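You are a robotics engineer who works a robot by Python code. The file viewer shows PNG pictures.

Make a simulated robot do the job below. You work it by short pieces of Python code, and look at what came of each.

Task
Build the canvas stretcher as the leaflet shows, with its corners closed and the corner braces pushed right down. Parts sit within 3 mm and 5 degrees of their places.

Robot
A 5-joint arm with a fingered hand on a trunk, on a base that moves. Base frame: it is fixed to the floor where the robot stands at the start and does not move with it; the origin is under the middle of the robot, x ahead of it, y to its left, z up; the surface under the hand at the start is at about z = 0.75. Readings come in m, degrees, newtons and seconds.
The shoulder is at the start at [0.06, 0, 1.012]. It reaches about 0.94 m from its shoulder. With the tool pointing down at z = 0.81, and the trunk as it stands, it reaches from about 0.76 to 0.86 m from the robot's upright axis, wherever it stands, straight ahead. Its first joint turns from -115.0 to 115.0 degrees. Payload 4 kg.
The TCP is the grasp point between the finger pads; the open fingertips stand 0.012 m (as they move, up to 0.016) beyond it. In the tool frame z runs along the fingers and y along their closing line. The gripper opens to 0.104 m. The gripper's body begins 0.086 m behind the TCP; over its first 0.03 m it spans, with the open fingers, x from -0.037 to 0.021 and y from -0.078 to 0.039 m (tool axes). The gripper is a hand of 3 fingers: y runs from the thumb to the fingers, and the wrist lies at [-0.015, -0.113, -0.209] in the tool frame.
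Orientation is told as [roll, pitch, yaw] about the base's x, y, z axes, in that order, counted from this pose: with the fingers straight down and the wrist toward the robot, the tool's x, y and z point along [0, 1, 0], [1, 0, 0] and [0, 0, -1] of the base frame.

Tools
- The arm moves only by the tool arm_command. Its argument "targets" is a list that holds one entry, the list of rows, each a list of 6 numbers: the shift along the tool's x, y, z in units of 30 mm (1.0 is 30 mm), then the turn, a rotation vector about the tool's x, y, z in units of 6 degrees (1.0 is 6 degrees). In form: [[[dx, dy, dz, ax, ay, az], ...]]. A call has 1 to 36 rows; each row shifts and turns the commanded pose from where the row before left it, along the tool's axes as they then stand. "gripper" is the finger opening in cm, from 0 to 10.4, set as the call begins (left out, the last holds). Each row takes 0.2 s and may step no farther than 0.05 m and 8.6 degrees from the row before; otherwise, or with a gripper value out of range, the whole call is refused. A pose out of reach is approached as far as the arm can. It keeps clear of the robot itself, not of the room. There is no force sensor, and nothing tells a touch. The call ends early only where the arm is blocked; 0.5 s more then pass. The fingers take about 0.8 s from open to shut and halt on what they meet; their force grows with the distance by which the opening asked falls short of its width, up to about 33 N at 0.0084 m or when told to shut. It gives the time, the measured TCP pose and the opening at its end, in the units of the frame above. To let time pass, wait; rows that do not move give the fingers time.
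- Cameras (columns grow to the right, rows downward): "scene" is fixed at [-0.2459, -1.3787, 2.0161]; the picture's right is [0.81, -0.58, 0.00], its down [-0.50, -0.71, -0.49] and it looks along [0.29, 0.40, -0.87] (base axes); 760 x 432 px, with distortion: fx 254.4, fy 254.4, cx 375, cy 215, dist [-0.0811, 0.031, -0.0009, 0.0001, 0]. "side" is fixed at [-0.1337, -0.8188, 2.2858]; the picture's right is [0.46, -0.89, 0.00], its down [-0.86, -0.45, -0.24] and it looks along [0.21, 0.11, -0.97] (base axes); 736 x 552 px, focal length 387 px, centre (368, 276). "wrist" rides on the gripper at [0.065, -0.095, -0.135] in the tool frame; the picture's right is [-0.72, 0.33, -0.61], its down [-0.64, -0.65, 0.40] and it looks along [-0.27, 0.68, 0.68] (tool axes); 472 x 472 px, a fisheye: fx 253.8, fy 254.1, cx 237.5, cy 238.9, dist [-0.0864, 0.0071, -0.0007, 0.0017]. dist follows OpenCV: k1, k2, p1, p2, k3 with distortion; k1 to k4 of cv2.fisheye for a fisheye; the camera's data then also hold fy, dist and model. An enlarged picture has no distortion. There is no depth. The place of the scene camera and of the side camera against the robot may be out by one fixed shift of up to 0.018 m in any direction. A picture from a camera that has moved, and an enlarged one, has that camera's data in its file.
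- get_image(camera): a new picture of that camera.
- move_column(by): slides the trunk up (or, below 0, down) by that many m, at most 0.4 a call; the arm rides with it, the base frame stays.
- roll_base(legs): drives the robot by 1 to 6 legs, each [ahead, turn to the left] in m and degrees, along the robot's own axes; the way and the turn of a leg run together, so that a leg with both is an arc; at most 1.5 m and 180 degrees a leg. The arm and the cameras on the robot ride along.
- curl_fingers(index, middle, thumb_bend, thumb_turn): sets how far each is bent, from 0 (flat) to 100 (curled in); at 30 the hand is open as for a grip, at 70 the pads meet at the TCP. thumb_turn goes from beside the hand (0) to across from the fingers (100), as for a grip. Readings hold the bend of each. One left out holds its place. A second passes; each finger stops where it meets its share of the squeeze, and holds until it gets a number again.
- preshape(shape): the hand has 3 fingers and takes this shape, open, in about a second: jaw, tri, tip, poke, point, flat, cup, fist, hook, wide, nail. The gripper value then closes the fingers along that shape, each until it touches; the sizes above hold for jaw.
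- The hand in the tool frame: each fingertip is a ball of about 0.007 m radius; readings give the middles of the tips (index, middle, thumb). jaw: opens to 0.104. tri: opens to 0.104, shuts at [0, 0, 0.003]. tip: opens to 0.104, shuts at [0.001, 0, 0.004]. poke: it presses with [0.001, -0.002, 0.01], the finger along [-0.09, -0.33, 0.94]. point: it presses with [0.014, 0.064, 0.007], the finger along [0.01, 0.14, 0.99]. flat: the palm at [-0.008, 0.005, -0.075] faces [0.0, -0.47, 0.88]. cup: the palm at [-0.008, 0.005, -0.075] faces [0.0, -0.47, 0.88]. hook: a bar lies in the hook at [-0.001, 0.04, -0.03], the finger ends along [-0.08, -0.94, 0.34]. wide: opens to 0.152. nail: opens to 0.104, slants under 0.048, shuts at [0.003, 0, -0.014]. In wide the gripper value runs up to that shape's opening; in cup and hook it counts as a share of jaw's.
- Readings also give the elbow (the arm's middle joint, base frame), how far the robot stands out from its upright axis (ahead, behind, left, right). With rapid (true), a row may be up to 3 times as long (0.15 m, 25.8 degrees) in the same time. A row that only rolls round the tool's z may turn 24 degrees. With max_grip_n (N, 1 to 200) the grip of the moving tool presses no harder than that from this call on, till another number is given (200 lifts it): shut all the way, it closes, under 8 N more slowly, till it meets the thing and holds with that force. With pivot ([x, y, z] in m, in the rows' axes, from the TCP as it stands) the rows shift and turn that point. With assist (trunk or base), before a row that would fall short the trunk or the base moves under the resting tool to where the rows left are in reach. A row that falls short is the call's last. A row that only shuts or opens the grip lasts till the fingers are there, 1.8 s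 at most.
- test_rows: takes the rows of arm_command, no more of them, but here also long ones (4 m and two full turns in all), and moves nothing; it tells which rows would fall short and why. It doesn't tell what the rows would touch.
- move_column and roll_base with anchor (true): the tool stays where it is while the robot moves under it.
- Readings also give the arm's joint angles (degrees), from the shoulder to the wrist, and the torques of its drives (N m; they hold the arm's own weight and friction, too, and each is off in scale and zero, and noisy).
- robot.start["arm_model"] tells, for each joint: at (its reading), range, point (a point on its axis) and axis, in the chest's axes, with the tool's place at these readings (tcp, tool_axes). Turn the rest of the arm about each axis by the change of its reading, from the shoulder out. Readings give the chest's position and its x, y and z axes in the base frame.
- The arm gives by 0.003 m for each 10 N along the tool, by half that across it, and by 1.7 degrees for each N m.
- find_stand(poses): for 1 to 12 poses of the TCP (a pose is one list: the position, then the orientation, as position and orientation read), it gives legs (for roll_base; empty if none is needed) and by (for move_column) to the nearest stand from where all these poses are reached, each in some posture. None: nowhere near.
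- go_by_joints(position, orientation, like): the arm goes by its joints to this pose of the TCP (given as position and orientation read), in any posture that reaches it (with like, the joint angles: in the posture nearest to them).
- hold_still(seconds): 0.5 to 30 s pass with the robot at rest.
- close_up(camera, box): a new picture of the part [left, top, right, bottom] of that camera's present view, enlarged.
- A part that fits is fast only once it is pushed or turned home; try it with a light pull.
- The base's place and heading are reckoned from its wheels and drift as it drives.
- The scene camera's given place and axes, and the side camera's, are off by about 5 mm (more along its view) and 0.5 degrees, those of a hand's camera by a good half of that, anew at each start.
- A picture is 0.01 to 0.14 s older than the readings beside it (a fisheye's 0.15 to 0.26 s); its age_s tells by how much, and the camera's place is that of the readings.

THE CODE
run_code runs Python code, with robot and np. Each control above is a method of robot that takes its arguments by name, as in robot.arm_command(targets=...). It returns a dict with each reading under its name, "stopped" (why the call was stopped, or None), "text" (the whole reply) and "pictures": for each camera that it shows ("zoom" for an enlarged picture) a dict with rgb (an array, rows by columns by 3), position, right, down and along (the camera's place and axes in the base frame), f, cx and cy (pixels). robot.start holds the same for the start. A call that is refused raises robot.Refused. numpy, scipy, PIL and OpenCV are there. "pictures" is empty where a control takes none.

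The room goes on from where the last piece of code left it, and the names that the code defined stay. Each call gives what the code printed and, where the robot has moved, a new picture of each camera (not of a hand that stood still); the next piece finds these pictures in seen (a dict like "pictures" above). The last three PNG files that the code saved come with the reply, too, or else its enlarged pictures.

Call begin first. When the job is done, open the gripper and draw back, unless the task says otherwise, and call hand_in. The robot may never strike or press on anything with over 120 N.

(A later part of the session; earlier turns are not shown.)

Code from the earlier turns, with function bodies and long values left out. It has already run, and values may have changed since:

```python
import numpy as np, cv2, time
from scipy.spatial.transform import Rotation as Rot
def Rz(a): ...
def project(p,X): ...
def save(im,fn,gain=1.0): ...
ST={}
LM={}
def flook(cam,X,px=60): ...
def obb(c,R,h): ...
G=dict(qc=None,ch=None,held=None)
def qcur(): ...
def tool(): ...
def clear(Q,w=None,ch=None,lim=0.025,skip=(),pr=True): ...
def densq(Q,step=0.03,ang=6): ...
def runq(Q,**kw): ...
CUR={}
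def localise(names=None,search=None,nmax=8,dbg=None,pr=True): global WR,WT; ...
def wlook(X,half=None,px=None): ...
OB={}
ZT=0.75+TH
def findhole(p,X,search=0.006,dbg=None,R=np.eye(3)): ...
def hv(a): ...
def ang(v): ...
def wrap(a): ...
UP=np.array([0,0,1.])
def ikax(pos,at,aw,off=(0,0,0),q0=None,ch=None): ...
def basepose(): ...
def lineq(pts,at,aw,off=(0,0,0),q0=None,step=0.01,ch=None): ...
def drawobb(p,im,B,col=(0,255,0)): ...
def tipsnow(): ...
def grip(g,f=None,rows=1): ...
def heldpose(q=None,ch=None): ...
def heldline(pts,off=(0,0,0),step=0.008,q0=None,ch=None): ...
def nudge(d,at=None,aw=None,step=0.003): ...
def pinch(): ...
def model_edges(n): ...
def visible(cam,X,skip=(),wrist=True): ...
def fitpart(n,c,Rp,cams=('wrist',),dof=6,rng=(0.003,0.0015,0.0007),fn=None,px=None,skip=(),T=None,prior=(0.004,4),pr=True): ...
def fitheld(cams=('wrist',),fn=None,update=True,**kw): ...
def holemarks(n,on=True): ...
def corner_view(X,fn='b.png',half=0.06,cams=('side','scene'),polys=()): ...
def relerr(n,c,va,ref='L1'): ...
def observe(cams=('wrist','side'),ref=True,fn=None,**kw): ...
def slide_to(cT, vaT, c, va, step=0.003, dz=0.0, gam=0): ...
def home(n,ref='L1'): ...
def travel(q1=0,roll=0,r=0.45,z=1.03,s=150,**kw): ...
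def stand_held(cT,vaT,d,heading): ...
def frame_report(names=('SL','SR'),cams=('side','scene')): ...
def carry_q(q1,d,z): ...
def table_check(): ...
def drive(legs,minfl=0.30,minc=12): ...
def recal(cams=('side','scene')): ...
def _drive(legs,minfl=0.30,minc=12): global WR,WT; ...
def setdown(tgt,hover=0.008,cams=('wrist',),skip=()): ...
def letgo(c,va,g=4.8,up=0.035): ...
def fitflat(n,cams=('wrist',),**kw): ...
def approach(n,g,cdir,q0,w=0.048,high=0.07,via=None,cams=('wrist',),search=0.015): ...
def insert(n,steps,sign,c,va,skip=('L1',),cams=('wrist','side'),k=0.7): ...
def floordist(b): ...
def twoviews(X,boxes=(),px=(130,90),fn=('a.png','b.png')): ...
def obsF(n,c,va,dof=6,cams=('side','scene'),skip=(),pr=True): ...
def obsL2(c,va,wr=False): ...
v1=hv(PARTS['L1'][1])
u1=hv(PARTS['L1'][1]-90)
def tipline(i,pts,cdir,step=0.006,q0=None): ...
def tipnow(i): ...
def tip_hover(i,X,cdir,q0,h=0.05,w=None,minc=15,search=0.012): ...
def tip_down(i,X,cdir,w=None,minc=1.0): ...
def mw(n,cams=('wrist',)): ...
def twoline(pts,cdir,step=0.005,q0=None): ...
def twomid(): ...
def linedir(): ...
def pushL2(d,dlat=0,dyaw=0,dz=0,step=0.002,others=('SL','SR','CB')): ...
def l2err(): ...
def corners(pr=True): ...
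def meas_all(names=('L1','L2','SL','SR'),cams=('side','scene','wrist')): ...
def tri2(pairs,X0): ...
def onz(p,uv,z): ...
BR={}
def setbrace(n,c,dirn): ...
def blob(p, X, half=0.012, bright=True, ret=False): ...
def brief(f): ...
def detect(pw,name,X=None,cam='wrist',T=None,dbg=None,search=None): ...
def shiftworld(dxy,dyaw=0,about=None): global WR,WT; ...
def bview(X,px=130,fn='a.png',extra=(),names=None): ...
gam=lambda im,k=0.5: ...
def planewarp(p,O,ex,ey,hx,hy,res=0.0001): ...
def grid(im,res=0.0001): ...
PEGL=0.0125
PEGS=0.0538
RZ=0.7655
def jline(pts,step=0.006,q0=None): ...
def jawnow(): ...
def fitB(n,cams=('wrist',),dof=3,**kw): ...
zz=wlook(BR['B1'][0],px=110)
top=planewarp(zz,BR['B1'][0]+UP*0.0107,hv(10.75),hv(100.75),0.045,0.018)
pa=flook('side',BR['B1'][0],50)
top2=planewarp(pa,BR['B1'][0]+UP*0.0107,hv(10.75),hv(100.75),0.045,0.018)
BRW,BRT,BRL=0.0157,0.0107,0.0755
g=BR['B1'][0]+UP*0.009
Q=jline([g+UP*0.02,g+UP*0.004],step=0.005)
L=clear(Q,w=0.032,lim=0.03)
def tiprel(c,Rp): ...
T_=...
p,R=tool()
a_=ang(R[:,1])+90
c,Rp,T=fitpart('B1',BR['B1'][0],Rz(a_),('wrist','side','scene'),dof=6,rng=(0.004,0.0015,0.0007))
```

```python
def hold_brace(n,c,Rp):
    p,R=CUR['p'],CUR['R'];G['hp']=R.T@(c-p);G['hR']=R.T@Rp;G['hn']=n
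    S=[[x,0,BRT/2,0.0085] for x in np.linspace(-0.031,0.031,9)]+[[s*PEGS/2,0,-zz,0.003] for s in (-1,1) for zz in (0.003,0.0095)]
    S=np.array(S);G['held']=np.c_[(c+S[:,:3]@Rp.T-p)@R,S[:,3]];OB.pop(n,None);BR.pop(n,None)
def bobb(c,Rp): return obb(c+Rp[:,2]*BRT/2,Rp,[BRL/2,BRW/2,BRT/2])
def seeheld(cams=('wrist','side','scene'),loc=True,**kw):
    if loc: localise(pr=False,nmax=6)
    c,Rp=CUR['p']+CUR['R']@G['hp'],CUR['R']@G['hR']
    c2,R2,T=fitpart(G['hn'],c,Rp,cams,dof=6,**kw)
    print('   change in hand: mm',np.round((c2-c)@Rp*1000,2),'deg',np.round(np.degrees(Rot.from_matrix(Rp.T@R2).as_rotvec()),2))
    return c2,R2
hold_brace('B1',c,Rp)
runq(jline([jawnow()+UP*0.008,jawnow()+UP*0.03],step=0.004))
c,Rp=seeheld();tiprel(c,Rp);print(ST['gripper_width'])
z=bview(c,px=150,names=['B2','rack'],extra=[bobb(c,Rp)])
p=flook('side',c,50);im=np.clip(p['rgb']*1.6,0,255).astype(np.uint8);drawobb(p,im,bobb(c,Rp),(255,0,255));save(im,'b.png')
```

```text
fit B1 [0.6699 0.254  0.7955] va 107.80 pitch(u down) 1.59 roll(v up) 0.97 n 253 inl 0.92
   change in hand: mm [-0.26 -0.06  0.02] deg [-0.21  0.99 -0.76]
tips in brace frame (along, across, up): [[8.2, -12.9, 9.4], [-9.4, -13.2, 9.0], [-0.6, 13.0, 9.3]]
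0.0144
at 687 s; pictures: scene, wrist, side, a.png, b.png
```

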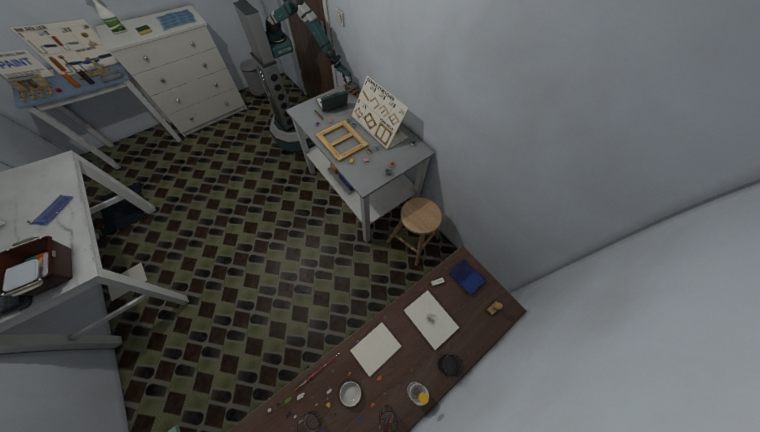

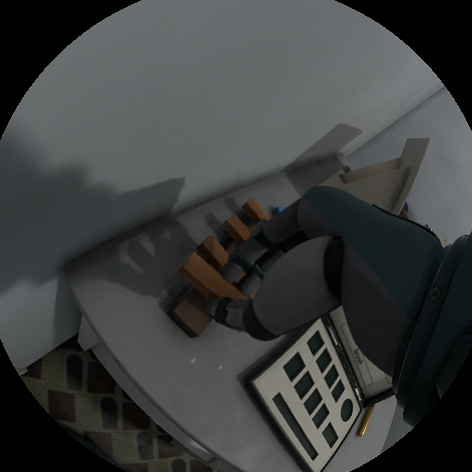

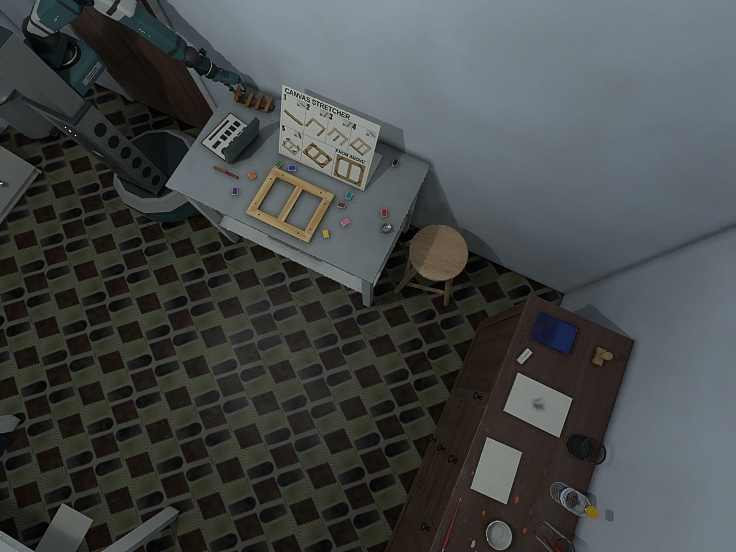

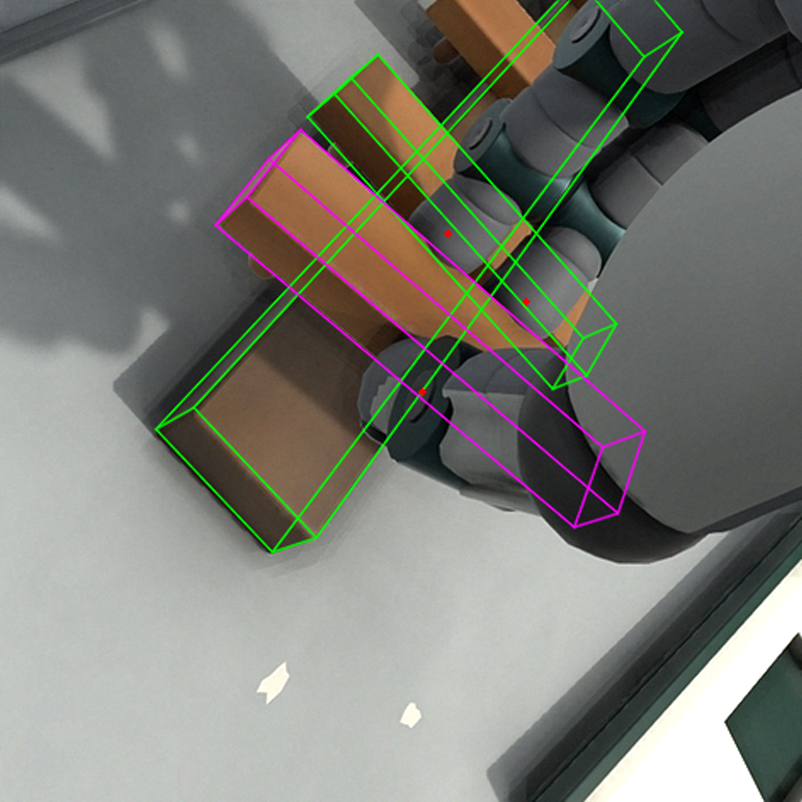

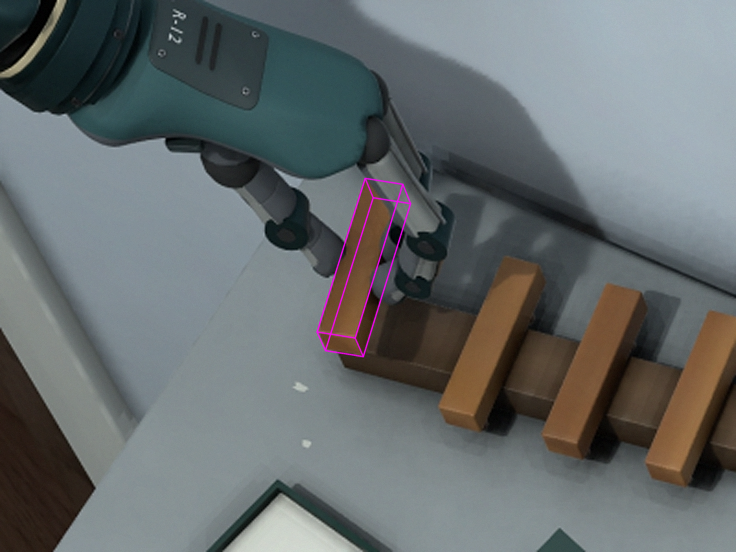

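```python
def updheld(c,Rp,k=1.0):
    p,R=CUR['p'],CUR['R'];hp=R.T@(c-p);hR=R.T@Rp
    G['hp']=G['hp']+k*(hp-G['hp']);G['hR']=G['hR']@Rot.from_rotvec(k*Rot.from_matrix(G['hR'].T@hR).as_rotvec()).as_matrix()
updheld(c,Rp,0.5)
def target(nm):
    hL,hS=corners(False)[nm];c=(hL+hS)/2;a_=ang(hS-hL)
    want=46 if nm in('NL','FR') else 136
    if abs(wrap(a_-want))>90: a_=wrap(a_+180)
    return c,a_
for nm in ('NL','FR','FL','NR'): print(nm,target(nm))
cT,aT=target('NL')
bS,p_,R_=stand_held(cT,aT+90,0.54,-90);print(bS,floordist(bS))
qc=carry_q(66,0.36,0.96)
Q=heldline([c+UP*0.05],step=0.01);Q=list(Q)+list(densq([Q[-1],qc],step=0.015,ang=5))[1:]
L=clear(Q,lim=0.06);assert L[0][0]>8;runq(Q)
b=basepose()
legs=[[float((bS[0]-b[0])/np.cos(np.radians(b[2]))),0],[0,float(wrap(-90-b[2]))]];print(legs)
drive(legs)
q=qcur().copy();q[0]=-20;Q=densq([qcur(),q],step=0.025,ang=6);clear(Q,lim=0.08);runq(Q)
b=basepose();drive([[float(b[1]-bS[1]),0]])
q=qcur().copy();q[0]=-52;Q=densq([qcur(),q],step=0.025,ang=6);clear(Q,lim=0.08);runq(Q)
localise(search=0.035);print(basepose(),bS,ST['gripper_width'])
save(np.zeros((8,8,3),np.uint8),'a.png')
```

```text
NL (array([ 0.2393, -0.0998,  0.7677]), 46.00314209992393)
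FR (array([ 0.4096, -0.3222,  0.7677]), 46.32175859004309)
FL (array([ 0.4056, -0.0961,  0.7677]), 136.36008497661405)
NR (array([ 0.2438, -0.3259,  0.7677]), 136.03876561525067)
[ -0.3061   0.3376 -90.    ] [('legL', 0.471), ('under', 0.584), ('desk', 0.894)]
clear: [(13.5, 'door', 'cam', 12), (20.0, 'rack', 'held', 0), (28.8, 'B2', 'middle', 0), (31.0, 'rack', 'thumb', 0), (31.1, 'B2', 'index', 0), (32.3, 'rack', 'index', 0), (32.3, 'rack', 'middle', 0), (32.7, 'table', 'held', 0), (33.3, 'B2', 'held', 0), (46.5, 'table', 'thumb', 0), (47.8, 'table', 'index', 0), (47.8, 'table', 'middle', 0), (50.4, 'box', 'held', 0), (51.7, 'B2', 'thumb', 0)]
[[-0.6363042539515446, 0], [0, -91.14725947277684]]
end [ -0.3061   0.8109 -90.    ] floor {} arm [(46.8, 'door', 'cam', 0)]
odometry [ -0.3058   0.8061 -88.0143] taken [ -0.306    0.8085 -89.0071]
clear: []
end [ -0.2971   0.3377 -88.9386] floor {} arm []
odometry [ -0.2931   0.3329 -88.4152] taken [ -0.2951   0.3353 -88.6769]
clear: []
loc shift mm [-1.5  0.8  0.3] deg [-0.08 -0.01  0.06] {'purple': 0.05, 'orange': 0.1, 'hSL0': 0.26, 'sr': 0.06, 'hL21': 0.08, 'sb1': 0.05, 'hSL1': 0.12, 'sb2': 0.11}
tool [0.1029 0.0047 0.9593] [  1.44  -1.25 -38.28] model tilt err [-0.07 -0.04  0.27]
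[ -0.2939   0.3351 -88.3648] [ -0.3061   0.3376 -90.    ] 0.0118
at 711 s; pictures: scene, wrist, side, a.png
```

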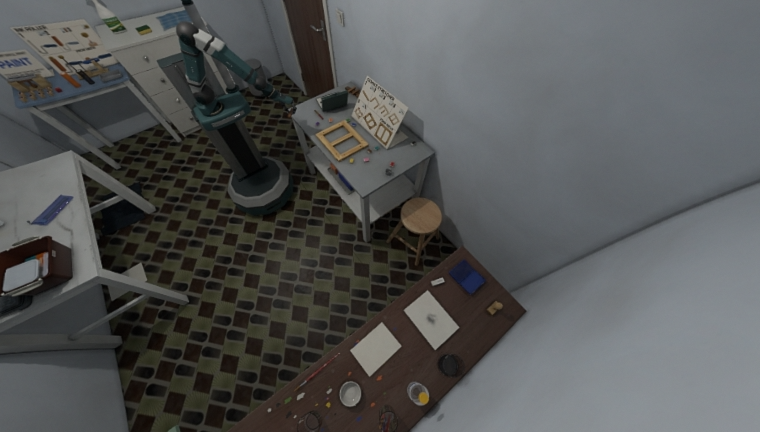

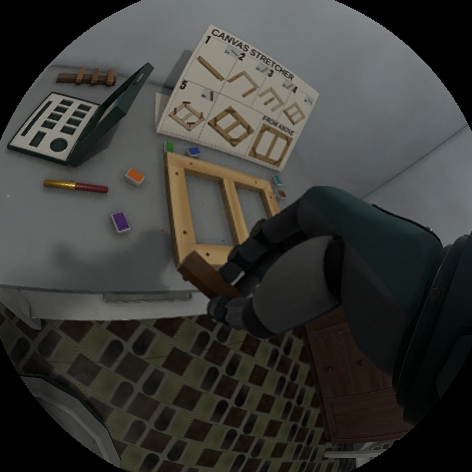

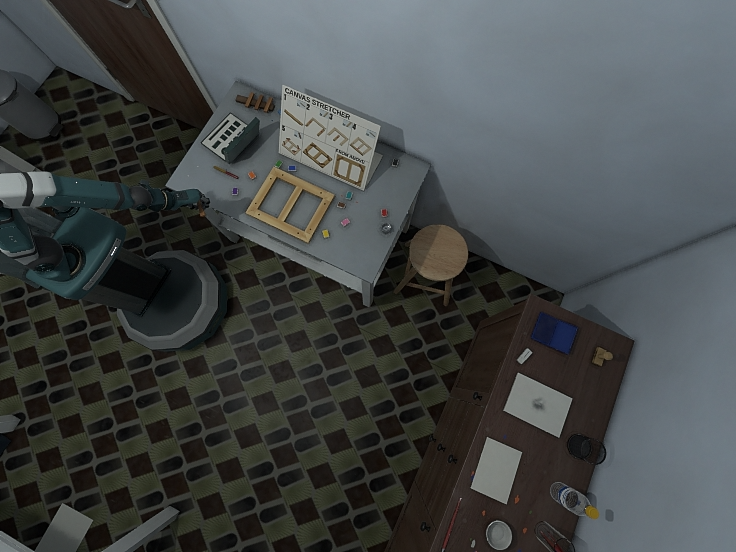

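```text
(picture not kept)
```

```python
print(ST['fingertips'],ST['bend'])
c0,R0=CUR['p']+CUR['R']@G['hp'],CUR['R']@G['hR']
c,Rp=seeheld(loc=False);tiprel(c,Rp)
z=bview(c0,px=130,names=[],extra=[bobb(c0,R0)])
twoviews(c0,[bobb(c,Rp)],px=(45,35),fn=('b.png','c.png'))
```

```text
[[0.006, 0.0112, 0.0026], [-0.0108, 0.012, 0.0044], [0.0014, -0.0138, 0.0031]] [67.0, 66.0, 65.0, 100.0]
fit B1 [0.1032 0.0047 0.946 ] va 137.63 pitch(u down) -1.73 roll(v up) -0.74 n 240 inl 0.90
   change in hand: mm [ 1.11 -0.86 -1.  ] deg [-1.88 -2.98  0.53]
tips in brace frame (along, across, up): [[7.0, -10.7, 10.8], [-9.7, -12.7, 9.1], [0.6, 13.9, 10.1]]
at 711 s; pictures: a.png, b.png, c.png
```

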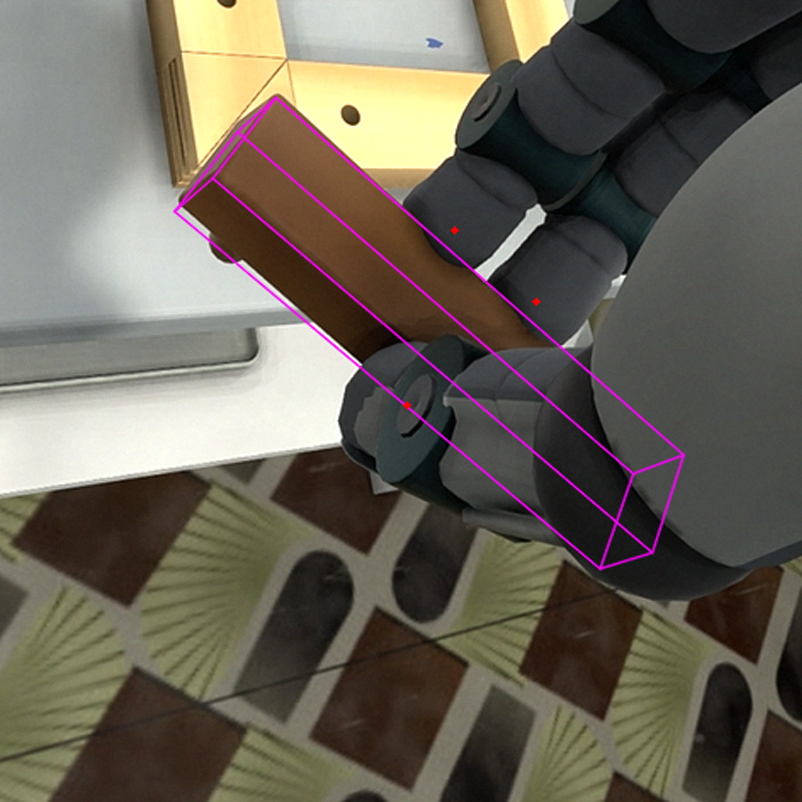

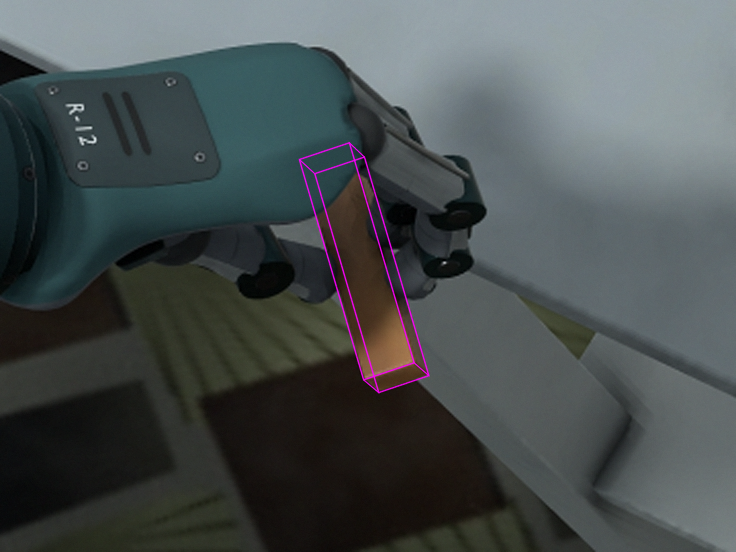

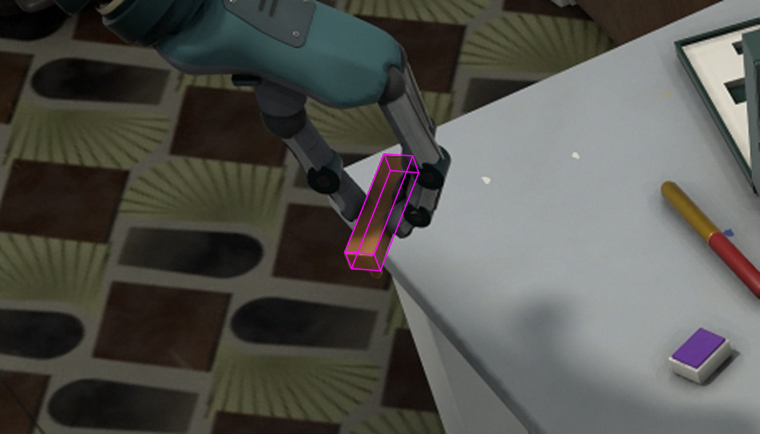

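```python
updheld(c,Rp,0.8)
def bline(pts,a_,step=0.004,q0=None):
    # brace bottom centre along pts, its cross axis level and square to direction a_ (its pitch is what the arm leaves)
    return lineq([np.array(p,float) for p in pts],G['hR'][:,1].copy(),hv(a_+90),off=G['hp'].copy(),step=step,q0=q0)
def bq(X,a_,q0=None):
    q,ok=ikax(X,G['hR'][:,1],hv(a_+90),off=G['hp'],q0=qcur() if q0 is None else q0);c,Rp=heldpose(q)
    print('  q',q,ok,'pitch %.2f'%np.degrees(np.arcsin(-Rp[2,0])));return q
def pegerr(c,Rp,nm):
    hL,hS=corners(False)[nm];cT,aT=target(nm);ex,ey=hv(aT),hv(aT+90);out=[]
    for s in (1,-1):
        tip=c+Rp[:,0]*s*PEGS/2-Rp[:,2]*PEGL;H=hL if (hL-cT)@ex*s>0 else hS;d=tip-H;out.append([d@ex,d@ey,d[2]])
    out=np.array(out);print('  peg tips vs holes (along, across, up) mm:',np.round(out*1000,2).tolist(),' pitch %.1f roll %.1f'%(np.degrees(np.arcsin(-Rp[2,0])),np.degrees(np.arcsin(Rp[2,1]))));return out
cT,aT=target('NL')
for k in ('hL21','hSL0'): LM[k]['off']=True
q1=bq(cT+UP*0.06,aT);q2=bq(cT+UP*(PEGL+0.006),aT,q1)
Q=densq([qcur(),q1],step=0.018,ang=5);Q=list(Q)+list(densq([q1,q2],step=0.008,ang=5))[1:]
L=clear(Q,lim=0.03);assert not L or L[0][0]>3
runq(Q)
c,Rp=seeheld();tiprel(c,Rp);e=pegerr(c,Rp,'NL');print(ST['gripper_width'])
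z=bview(c,px=130,names=[],extra=[bobb(c,Rp)])
twoviews(c,[bobb(c,Rp)],px=(45,35),fn=('b.png','c.png'))
```

```text
q [-51.6274  48.4414  92.2658   1.2698   3.8352] True pitch -2.02
  q [-51.6278  53.5882  90.7857  -2.3969   3.8357] True pitch -2.02
clear: [(6.8, 'L2', 'held', 18), (6.9, 'SL', 'held', 18), (20.4, 'L2', 'thumb', 18), (20.4, 'SL', 'thumb', 18), (21.7, 'L2', 'middle', 18), (22.1, 'SL', 'index', 18), (24.5, 'table', 'held', 18), (25.3, 'L2', 'index', 18), (26.6, 'SL', 'middle', 18)]
fit B1 [ 0.2363 -0.0991  0.7872] va 137.15 pitch(u down) -0.95 roll(v up) 1.86 n 228 inl 0.94
   change in hand: mm [-0.24  0.12  0.33] deg [1.97 1.03 1.2 ]
tips in brace frame (along, across, up): [[6.9, -10.7, 10.9], [-9.8, -12.5, 8.8], [-0.0, 13.7, 8.6]]
  peg tips vs holes (along, across, up) mm: [[-1.55, 3.54, 7.41], [-1.33, 2.47, 6.52]]  pitch -1.0 roll 1.9
0.013
at 716 s; pictures: scene, wrist, side, a.png, b.png, c.png
```

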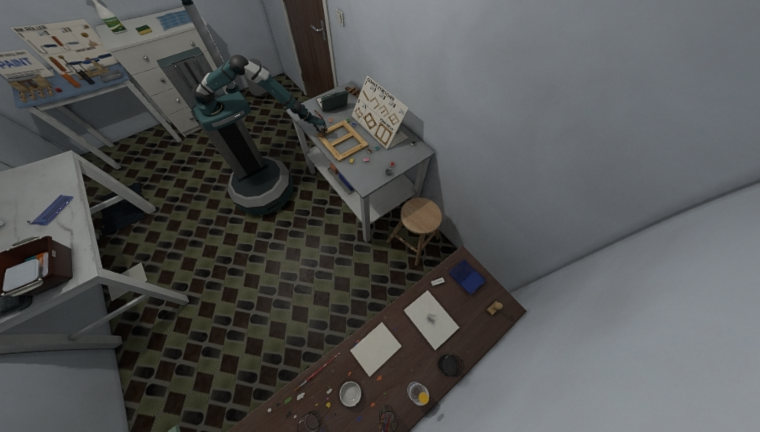

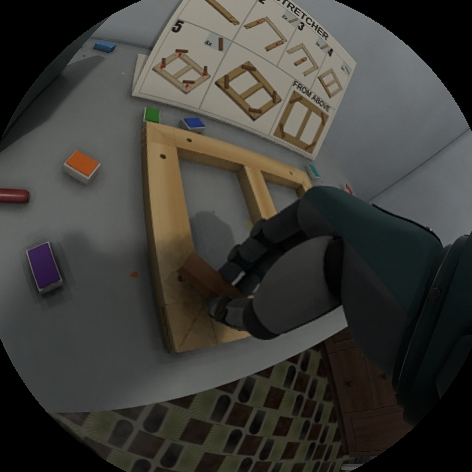

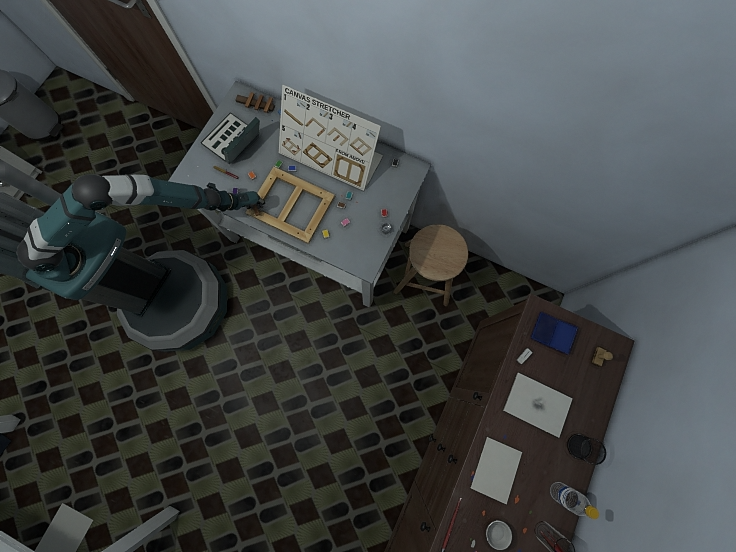

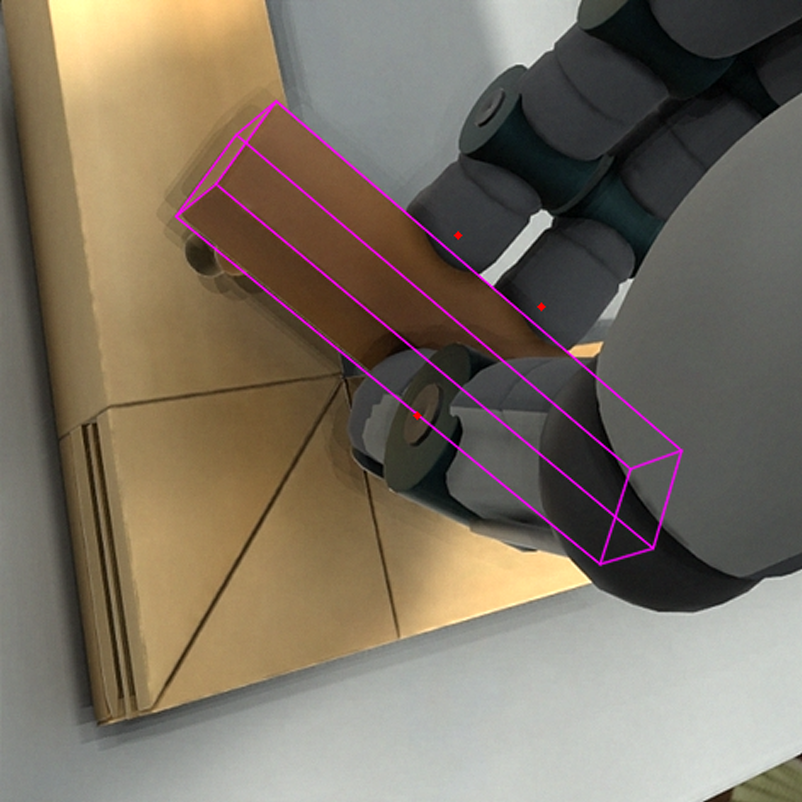

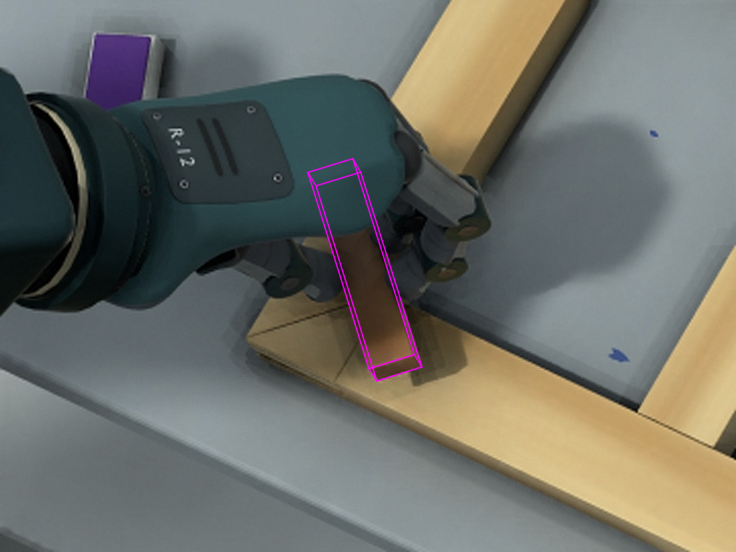

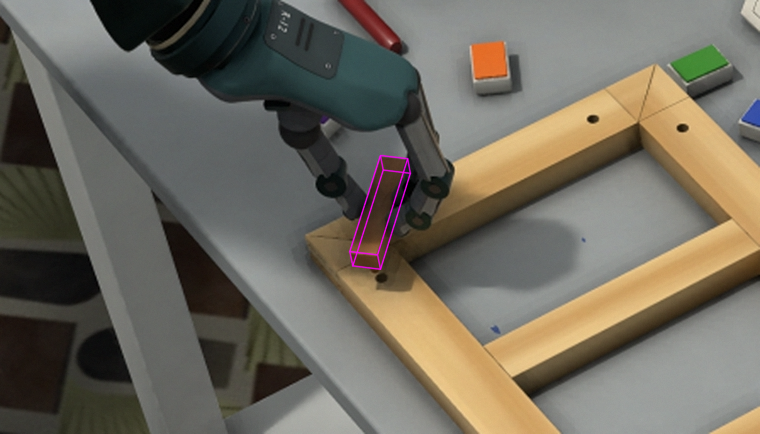

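```python
updheld(c,Rp,0.7)
runq(bline([cT+UP*(PEGL+0.0025)],aT,step=0.002))
c,Rp=seeheld();tiprel(c,Rp);e=pegerr(c,Rp,'NL');print(ST['gripper_width'])
def pegview(c,Rp,nm,fn='a.png'):
    hL,hS=corners(False)[nm];ims=[]
    th=np.linspace(0,2*np.pi,40);circ=np.c_[np.cos(th),np.sin(th),0*th]
    for cam in ('wrist','scene'):
        s=1 if cam=='wrist' else -1
        tip=c+Rp[:,0]*s*PEGS/2-Rp[:,2]*PEGL;H=min((hL,hS),key=lambda h:np.linalg.norm(h-tip))
        p=wlook(H+UP*0.004,px=70) if cam=='wrist' else flook('scene',c,25)
        im=gam(p['rgb']).copy()
        for H in (hL,hS): cv2.polylines(im,[np.int32(project(p,H+circ*0.0036)*16)],True,(0,255,0),1,cv2.LINE_AA,4)
        for s in (1,-1):
            tip=c+Rp[:,0]*s*PEGS/2-Rp[:,2]*PEGL
            cv2.polylines(im,[np.int32(project(p,tip+circ@Rp.T*0.0016)*16)],True,(255,0,255),1,cv2.LINE_AA,4)
            cv2.polylines(im,[np.int32(project(p,tip+Rp[:,2]*0.0023+circ@Rp.T*0.003)*16)],True,(255,0,255),1,cv2.LINE_AA,4)
        ims.append(cv2.resize(im,(int(im.shape[1]*560/im.shape[0]),560),interpolation=cv2.INTER_CUBIC))
    save(np.hstack(ims),fn)
pegview(c,Rp,'NL')
```

```text
fit B1 [ 0.2392 -0.0994  0.7826] va 136.63 pitch(u down) -1.60 roll(v up) 0.32 n 242 inl 0.90
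   change in hand: mm [-0.09  0.07  0.16] deg [0.57 0.4  0.39]
tips in brace frame (along, across, up): [[6.9, -10.7, 10.8], [-9.8, -12.5, 8.7], [-0.0, 13.7, 8.6]]
  peg tips vs holes (along, across, up) mm: [[0.45, 0.73, 3.16], [0.67, 0.14, 1.66]]  pitch -1.6 roll 0.3
0.013
at 717 s; pictures: scene, wrist, side, a.png
```

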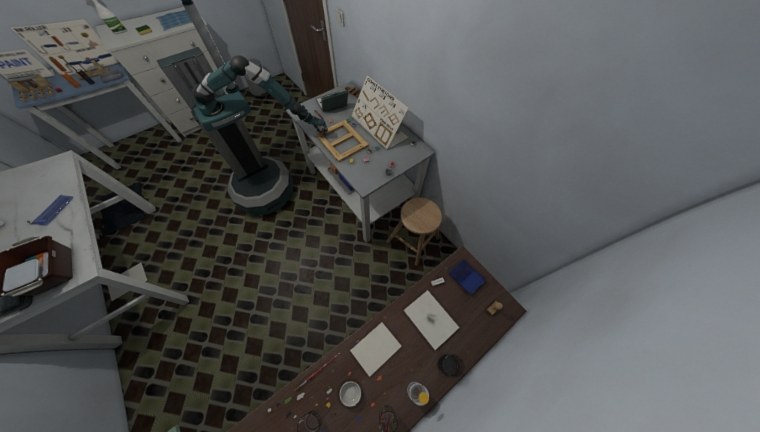

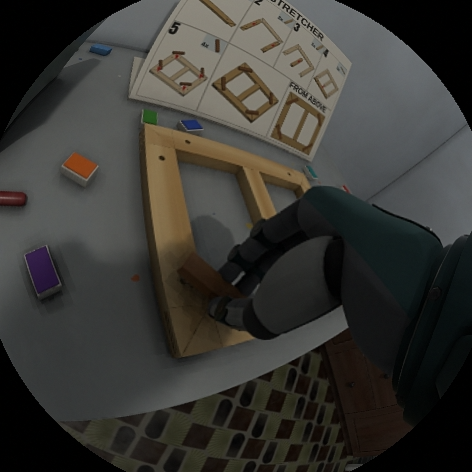

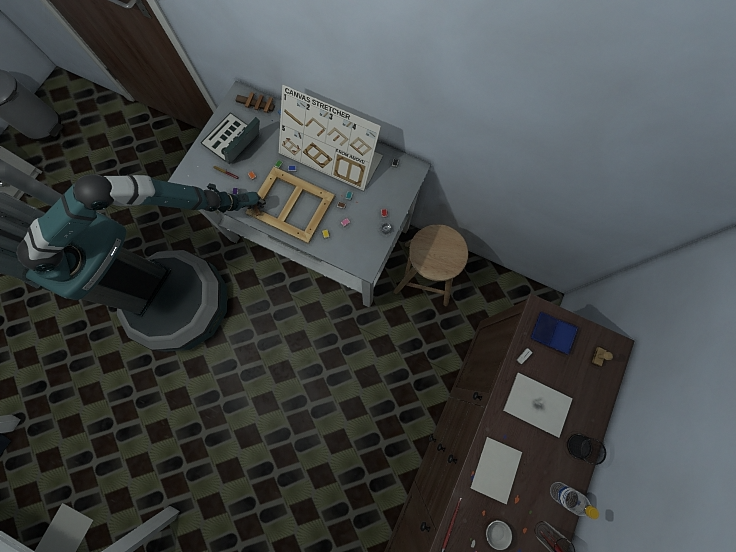

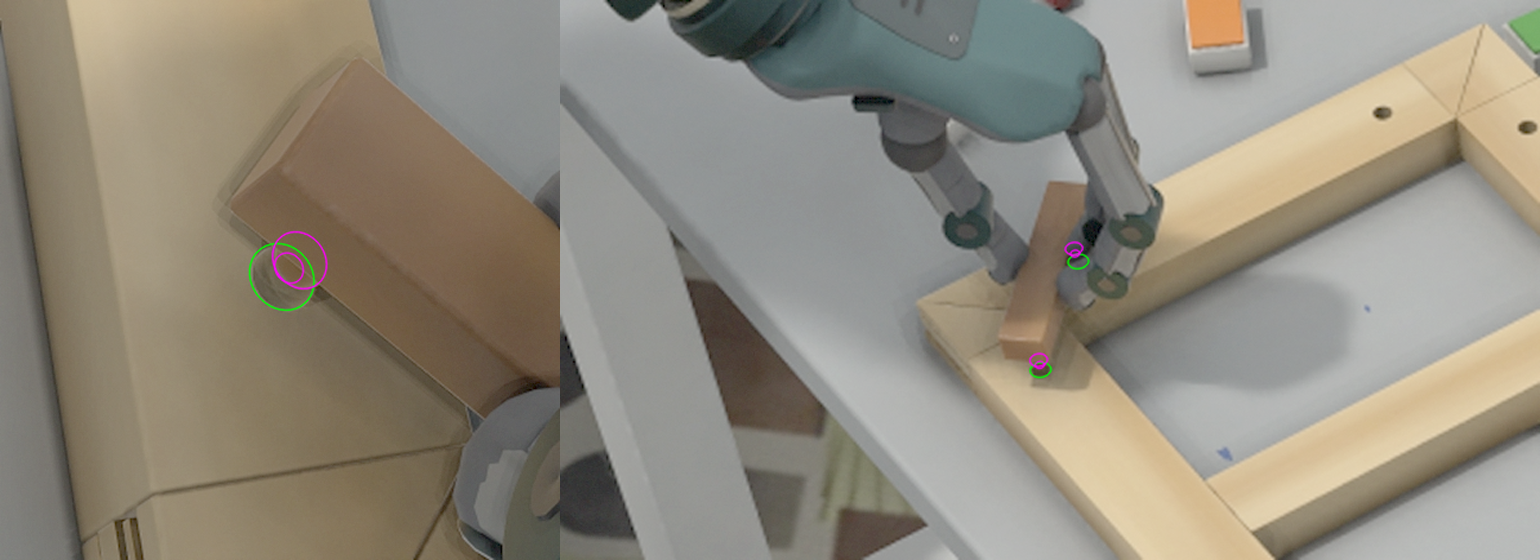

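```python
updheld(c,Rp,0.7)
off=-hv(aT)*0.0003-hv(aT+90)*0.0003
runq(bline([cT+off+UP*(PEGL+0.001),cT+off+UP*(PEGL-0.004)],aT,step=0.0012))
c,Rp=seeheld();tiprel(c,Rp);e=pegerr(c,Rp,'NL');print(ST['gripper_width'])
pegview(c,Rp,'NL')
```

```text
fit B1 [ 0.2398 -0.101   0.7765] va 135.79 pitch(u down) -2.19 roll(v up) -0.56 n 242 inl 0.92
   change in hand: mm [-0.04 -0.06 -0.09] deg [-0.35  0.01 -0.14]
tips in brace frame (along, across, up): [[7.0, -10.7, 10.9], [-9.7, -12.5, 10.2], [-0.1, 13.7, 8.8]]
  peg tips vs holes (along, across, up) mm: [[-0.17, -1.42, -2.69], [0.06, -1.22, -4.75]]  pitch -2.2 roll -0.6
0.0131
at 719 s; pictures: scene, wrist, side, a.png
```

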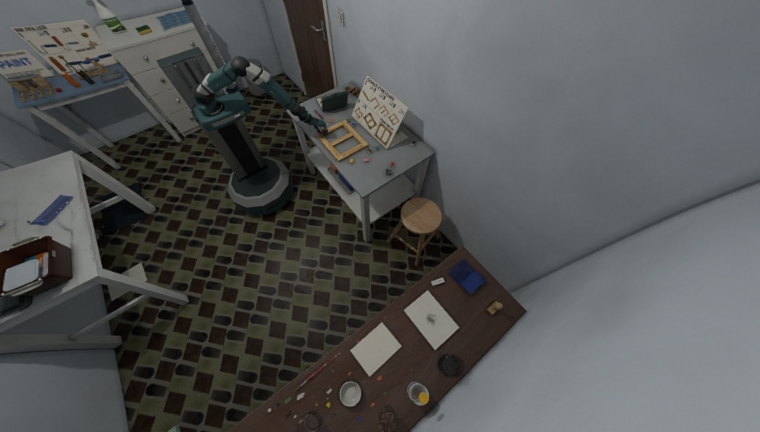

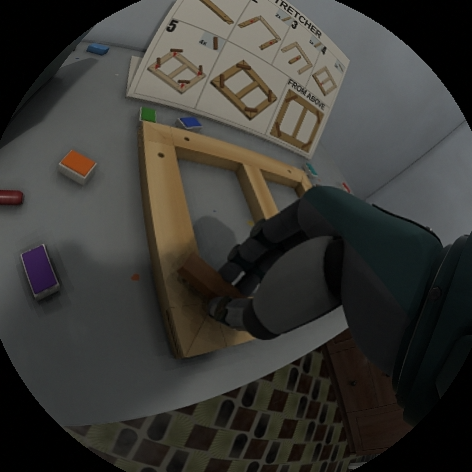

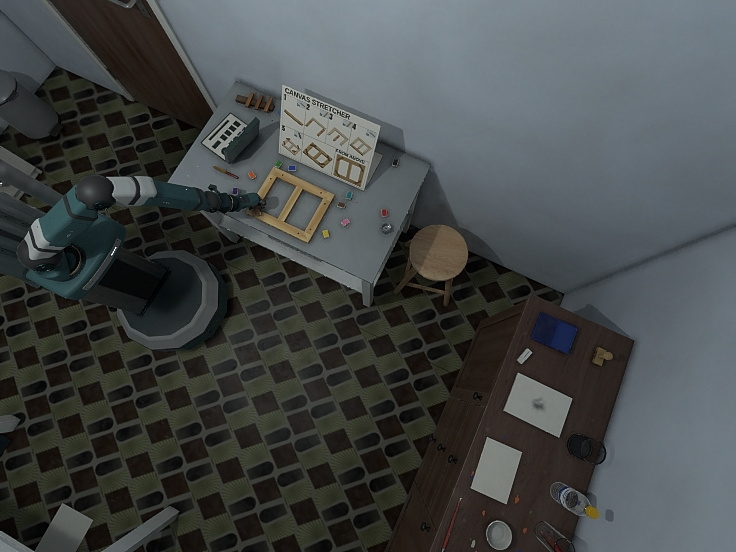

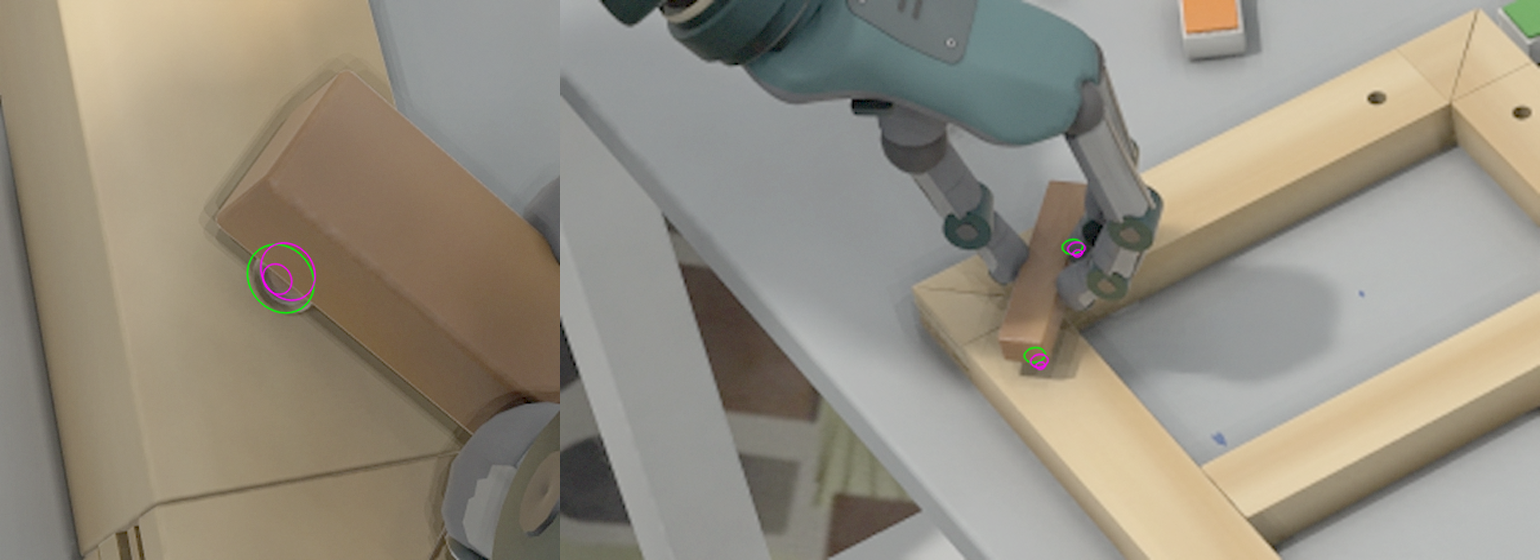

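```python
updheld(c,Rp,0.7)
off=-hv(aT+90)*0.0003
runq(bline([cT+off+UP*0.0035],aT,step=0.0012))
c,Rp=seeheld();tiprel(c,Rp);e=pegerr(c,Rp,'NL');print(ST['gripper_width'],'height',1000*(c[2]-ZT))
def holecheck(skip=()):
    out={}
    for k,v in LM.items():
        if v['kind']=='hole' and k not in skip and not v.get('off'):
            got=[]
            for cam in ('side','scene'):
                o=findhole(flook(cam,v['X'],50),v['X'],0.004)
                if o['score']>0.6: got.append(o['X'])
            if got: d=np.mean(got,0)-v['X'];out[k]=(round(1000*float(d@u1),2),round(1000*float(d@v1),2))
    print('holes moved (right,away):',out)
holecheck()
pegview(c,Rp,'NL')
```

```text
fit B1 [ 0.2394 -0.1002  0.7707] va 135.63 pitch(u down) -1.92 roll(v up) -0.91 n 242 inl 0.93
   change in hand: mm [-0.04 -0.16 -0.07] deg [-0.97  0.19 -0.2 ]
tips in brace frame (along, across, up): [[7.0, -10.7, 10.8], [-9.7, -12.5, 10.1], [-0.1, 13.7, 9.1]]
  peg tips vs holes (along, across, up) mm: [[0.03, -0.69, -8.57], [0.26, -0.34, -10.37]]  pitch -1.9 roll -0.9
0.0131 height 3.023910931077678
holes moved (right,away): {'hL10': (-0.01, 0.07), 'hL11': (0.14, 0.1), 'hSL1': (0.08, 0.18), 'hSR0': (0.14, 0.27), 'hSR1': (0.32, -0.04), 'hL20': (0.68, -0.25)}
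at 721 s; pictures: scene, wrist, side, a.png
```

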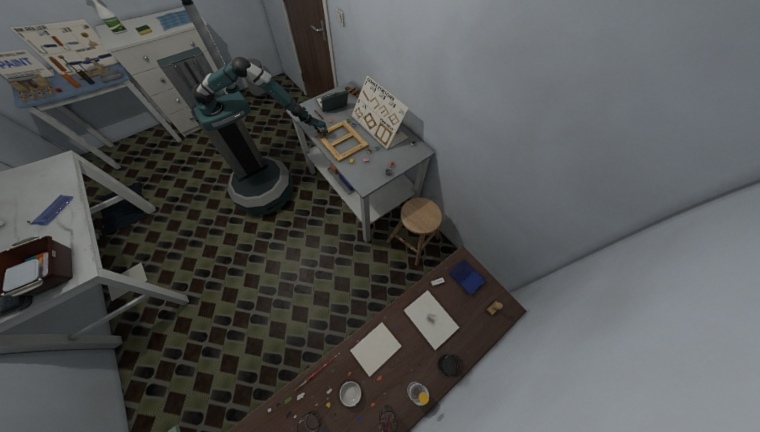

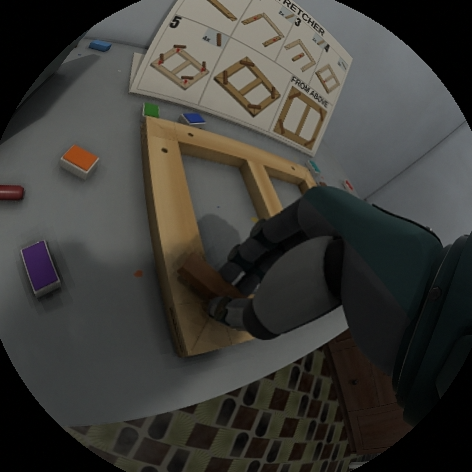

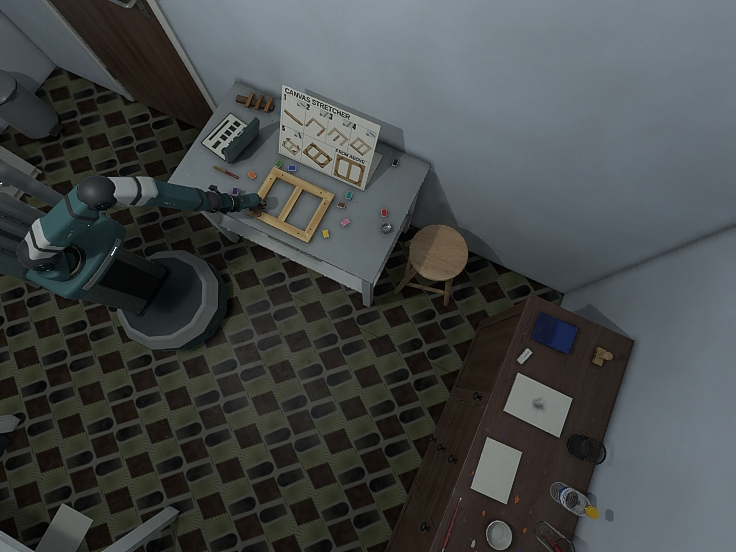

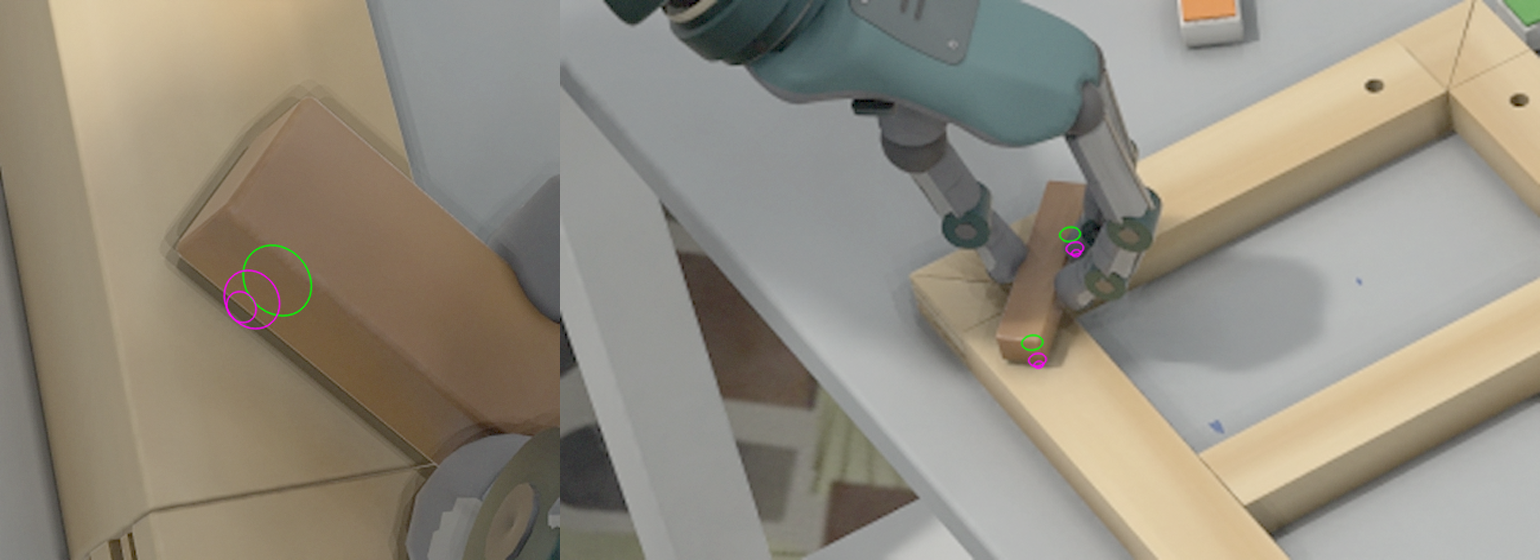

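```python
grip(2.8);G['held']=None
runq(jline([jawnow()+UP*0.035],step=0.006)) if False else None
p0,R0=tool();Q=lineq([p0+UP*0.04],R0.T@UP,UP,off=np.zeros(3),step=0.006);runq(Q)
localise(pr=False,nmax=6)
PL={}
def fitplaced(nm,c=None,cams=('wrist','side','scene')):
    cT,aT=target(nm)
    c,Rp=PL.get(nm,(cT+UP*0.0015,Rz(aT))) if c is None else (c,Rz(aT))
    c,Rp,T=fitpart('B1',c,Rp,cams,dof=6,pr=False)
    PL[nm]=(c,Rp);d=c-cT
    print('%s brace: height %.2f (ends %.2f / %.2f) along %.2f across %.2f yaw %.2f roll %.1f'%(nm,1000*d[2],1000*(d[2]+Rp[2,0]*PEGS/2),1000*(d[2]-Rp[2,0]*PEGS/2),1000*d@hv(aT),1000*d@hv(aT+90),wrap(ang(Rp[:,0])-aT),np.degrees(Rp[2,1])));return c,Rp
c,Rp=fitplaced('NL')
z=bview(c,px=130,names=[],extra=[bobb(c,Rp)])
twoviews(c,[],px=(40,25),fn=('b.png','c.png'))
```

```text
grip 0.0291 [[0.0062, 0.021, 0.0044], [-0.0108, 0.0209, 0.0042], [0.0003, -0.0226, 0.0029]] [60.0, 59.0, 59.0, 100.0]
NL brace: height -0.39 (ends -0.14 / -0.64) along 0.61 across -0.05 yaw 0.44 roll 1.8
at 724 s; pictures: scene, wrist, side, a.png, b.png, c.png
```

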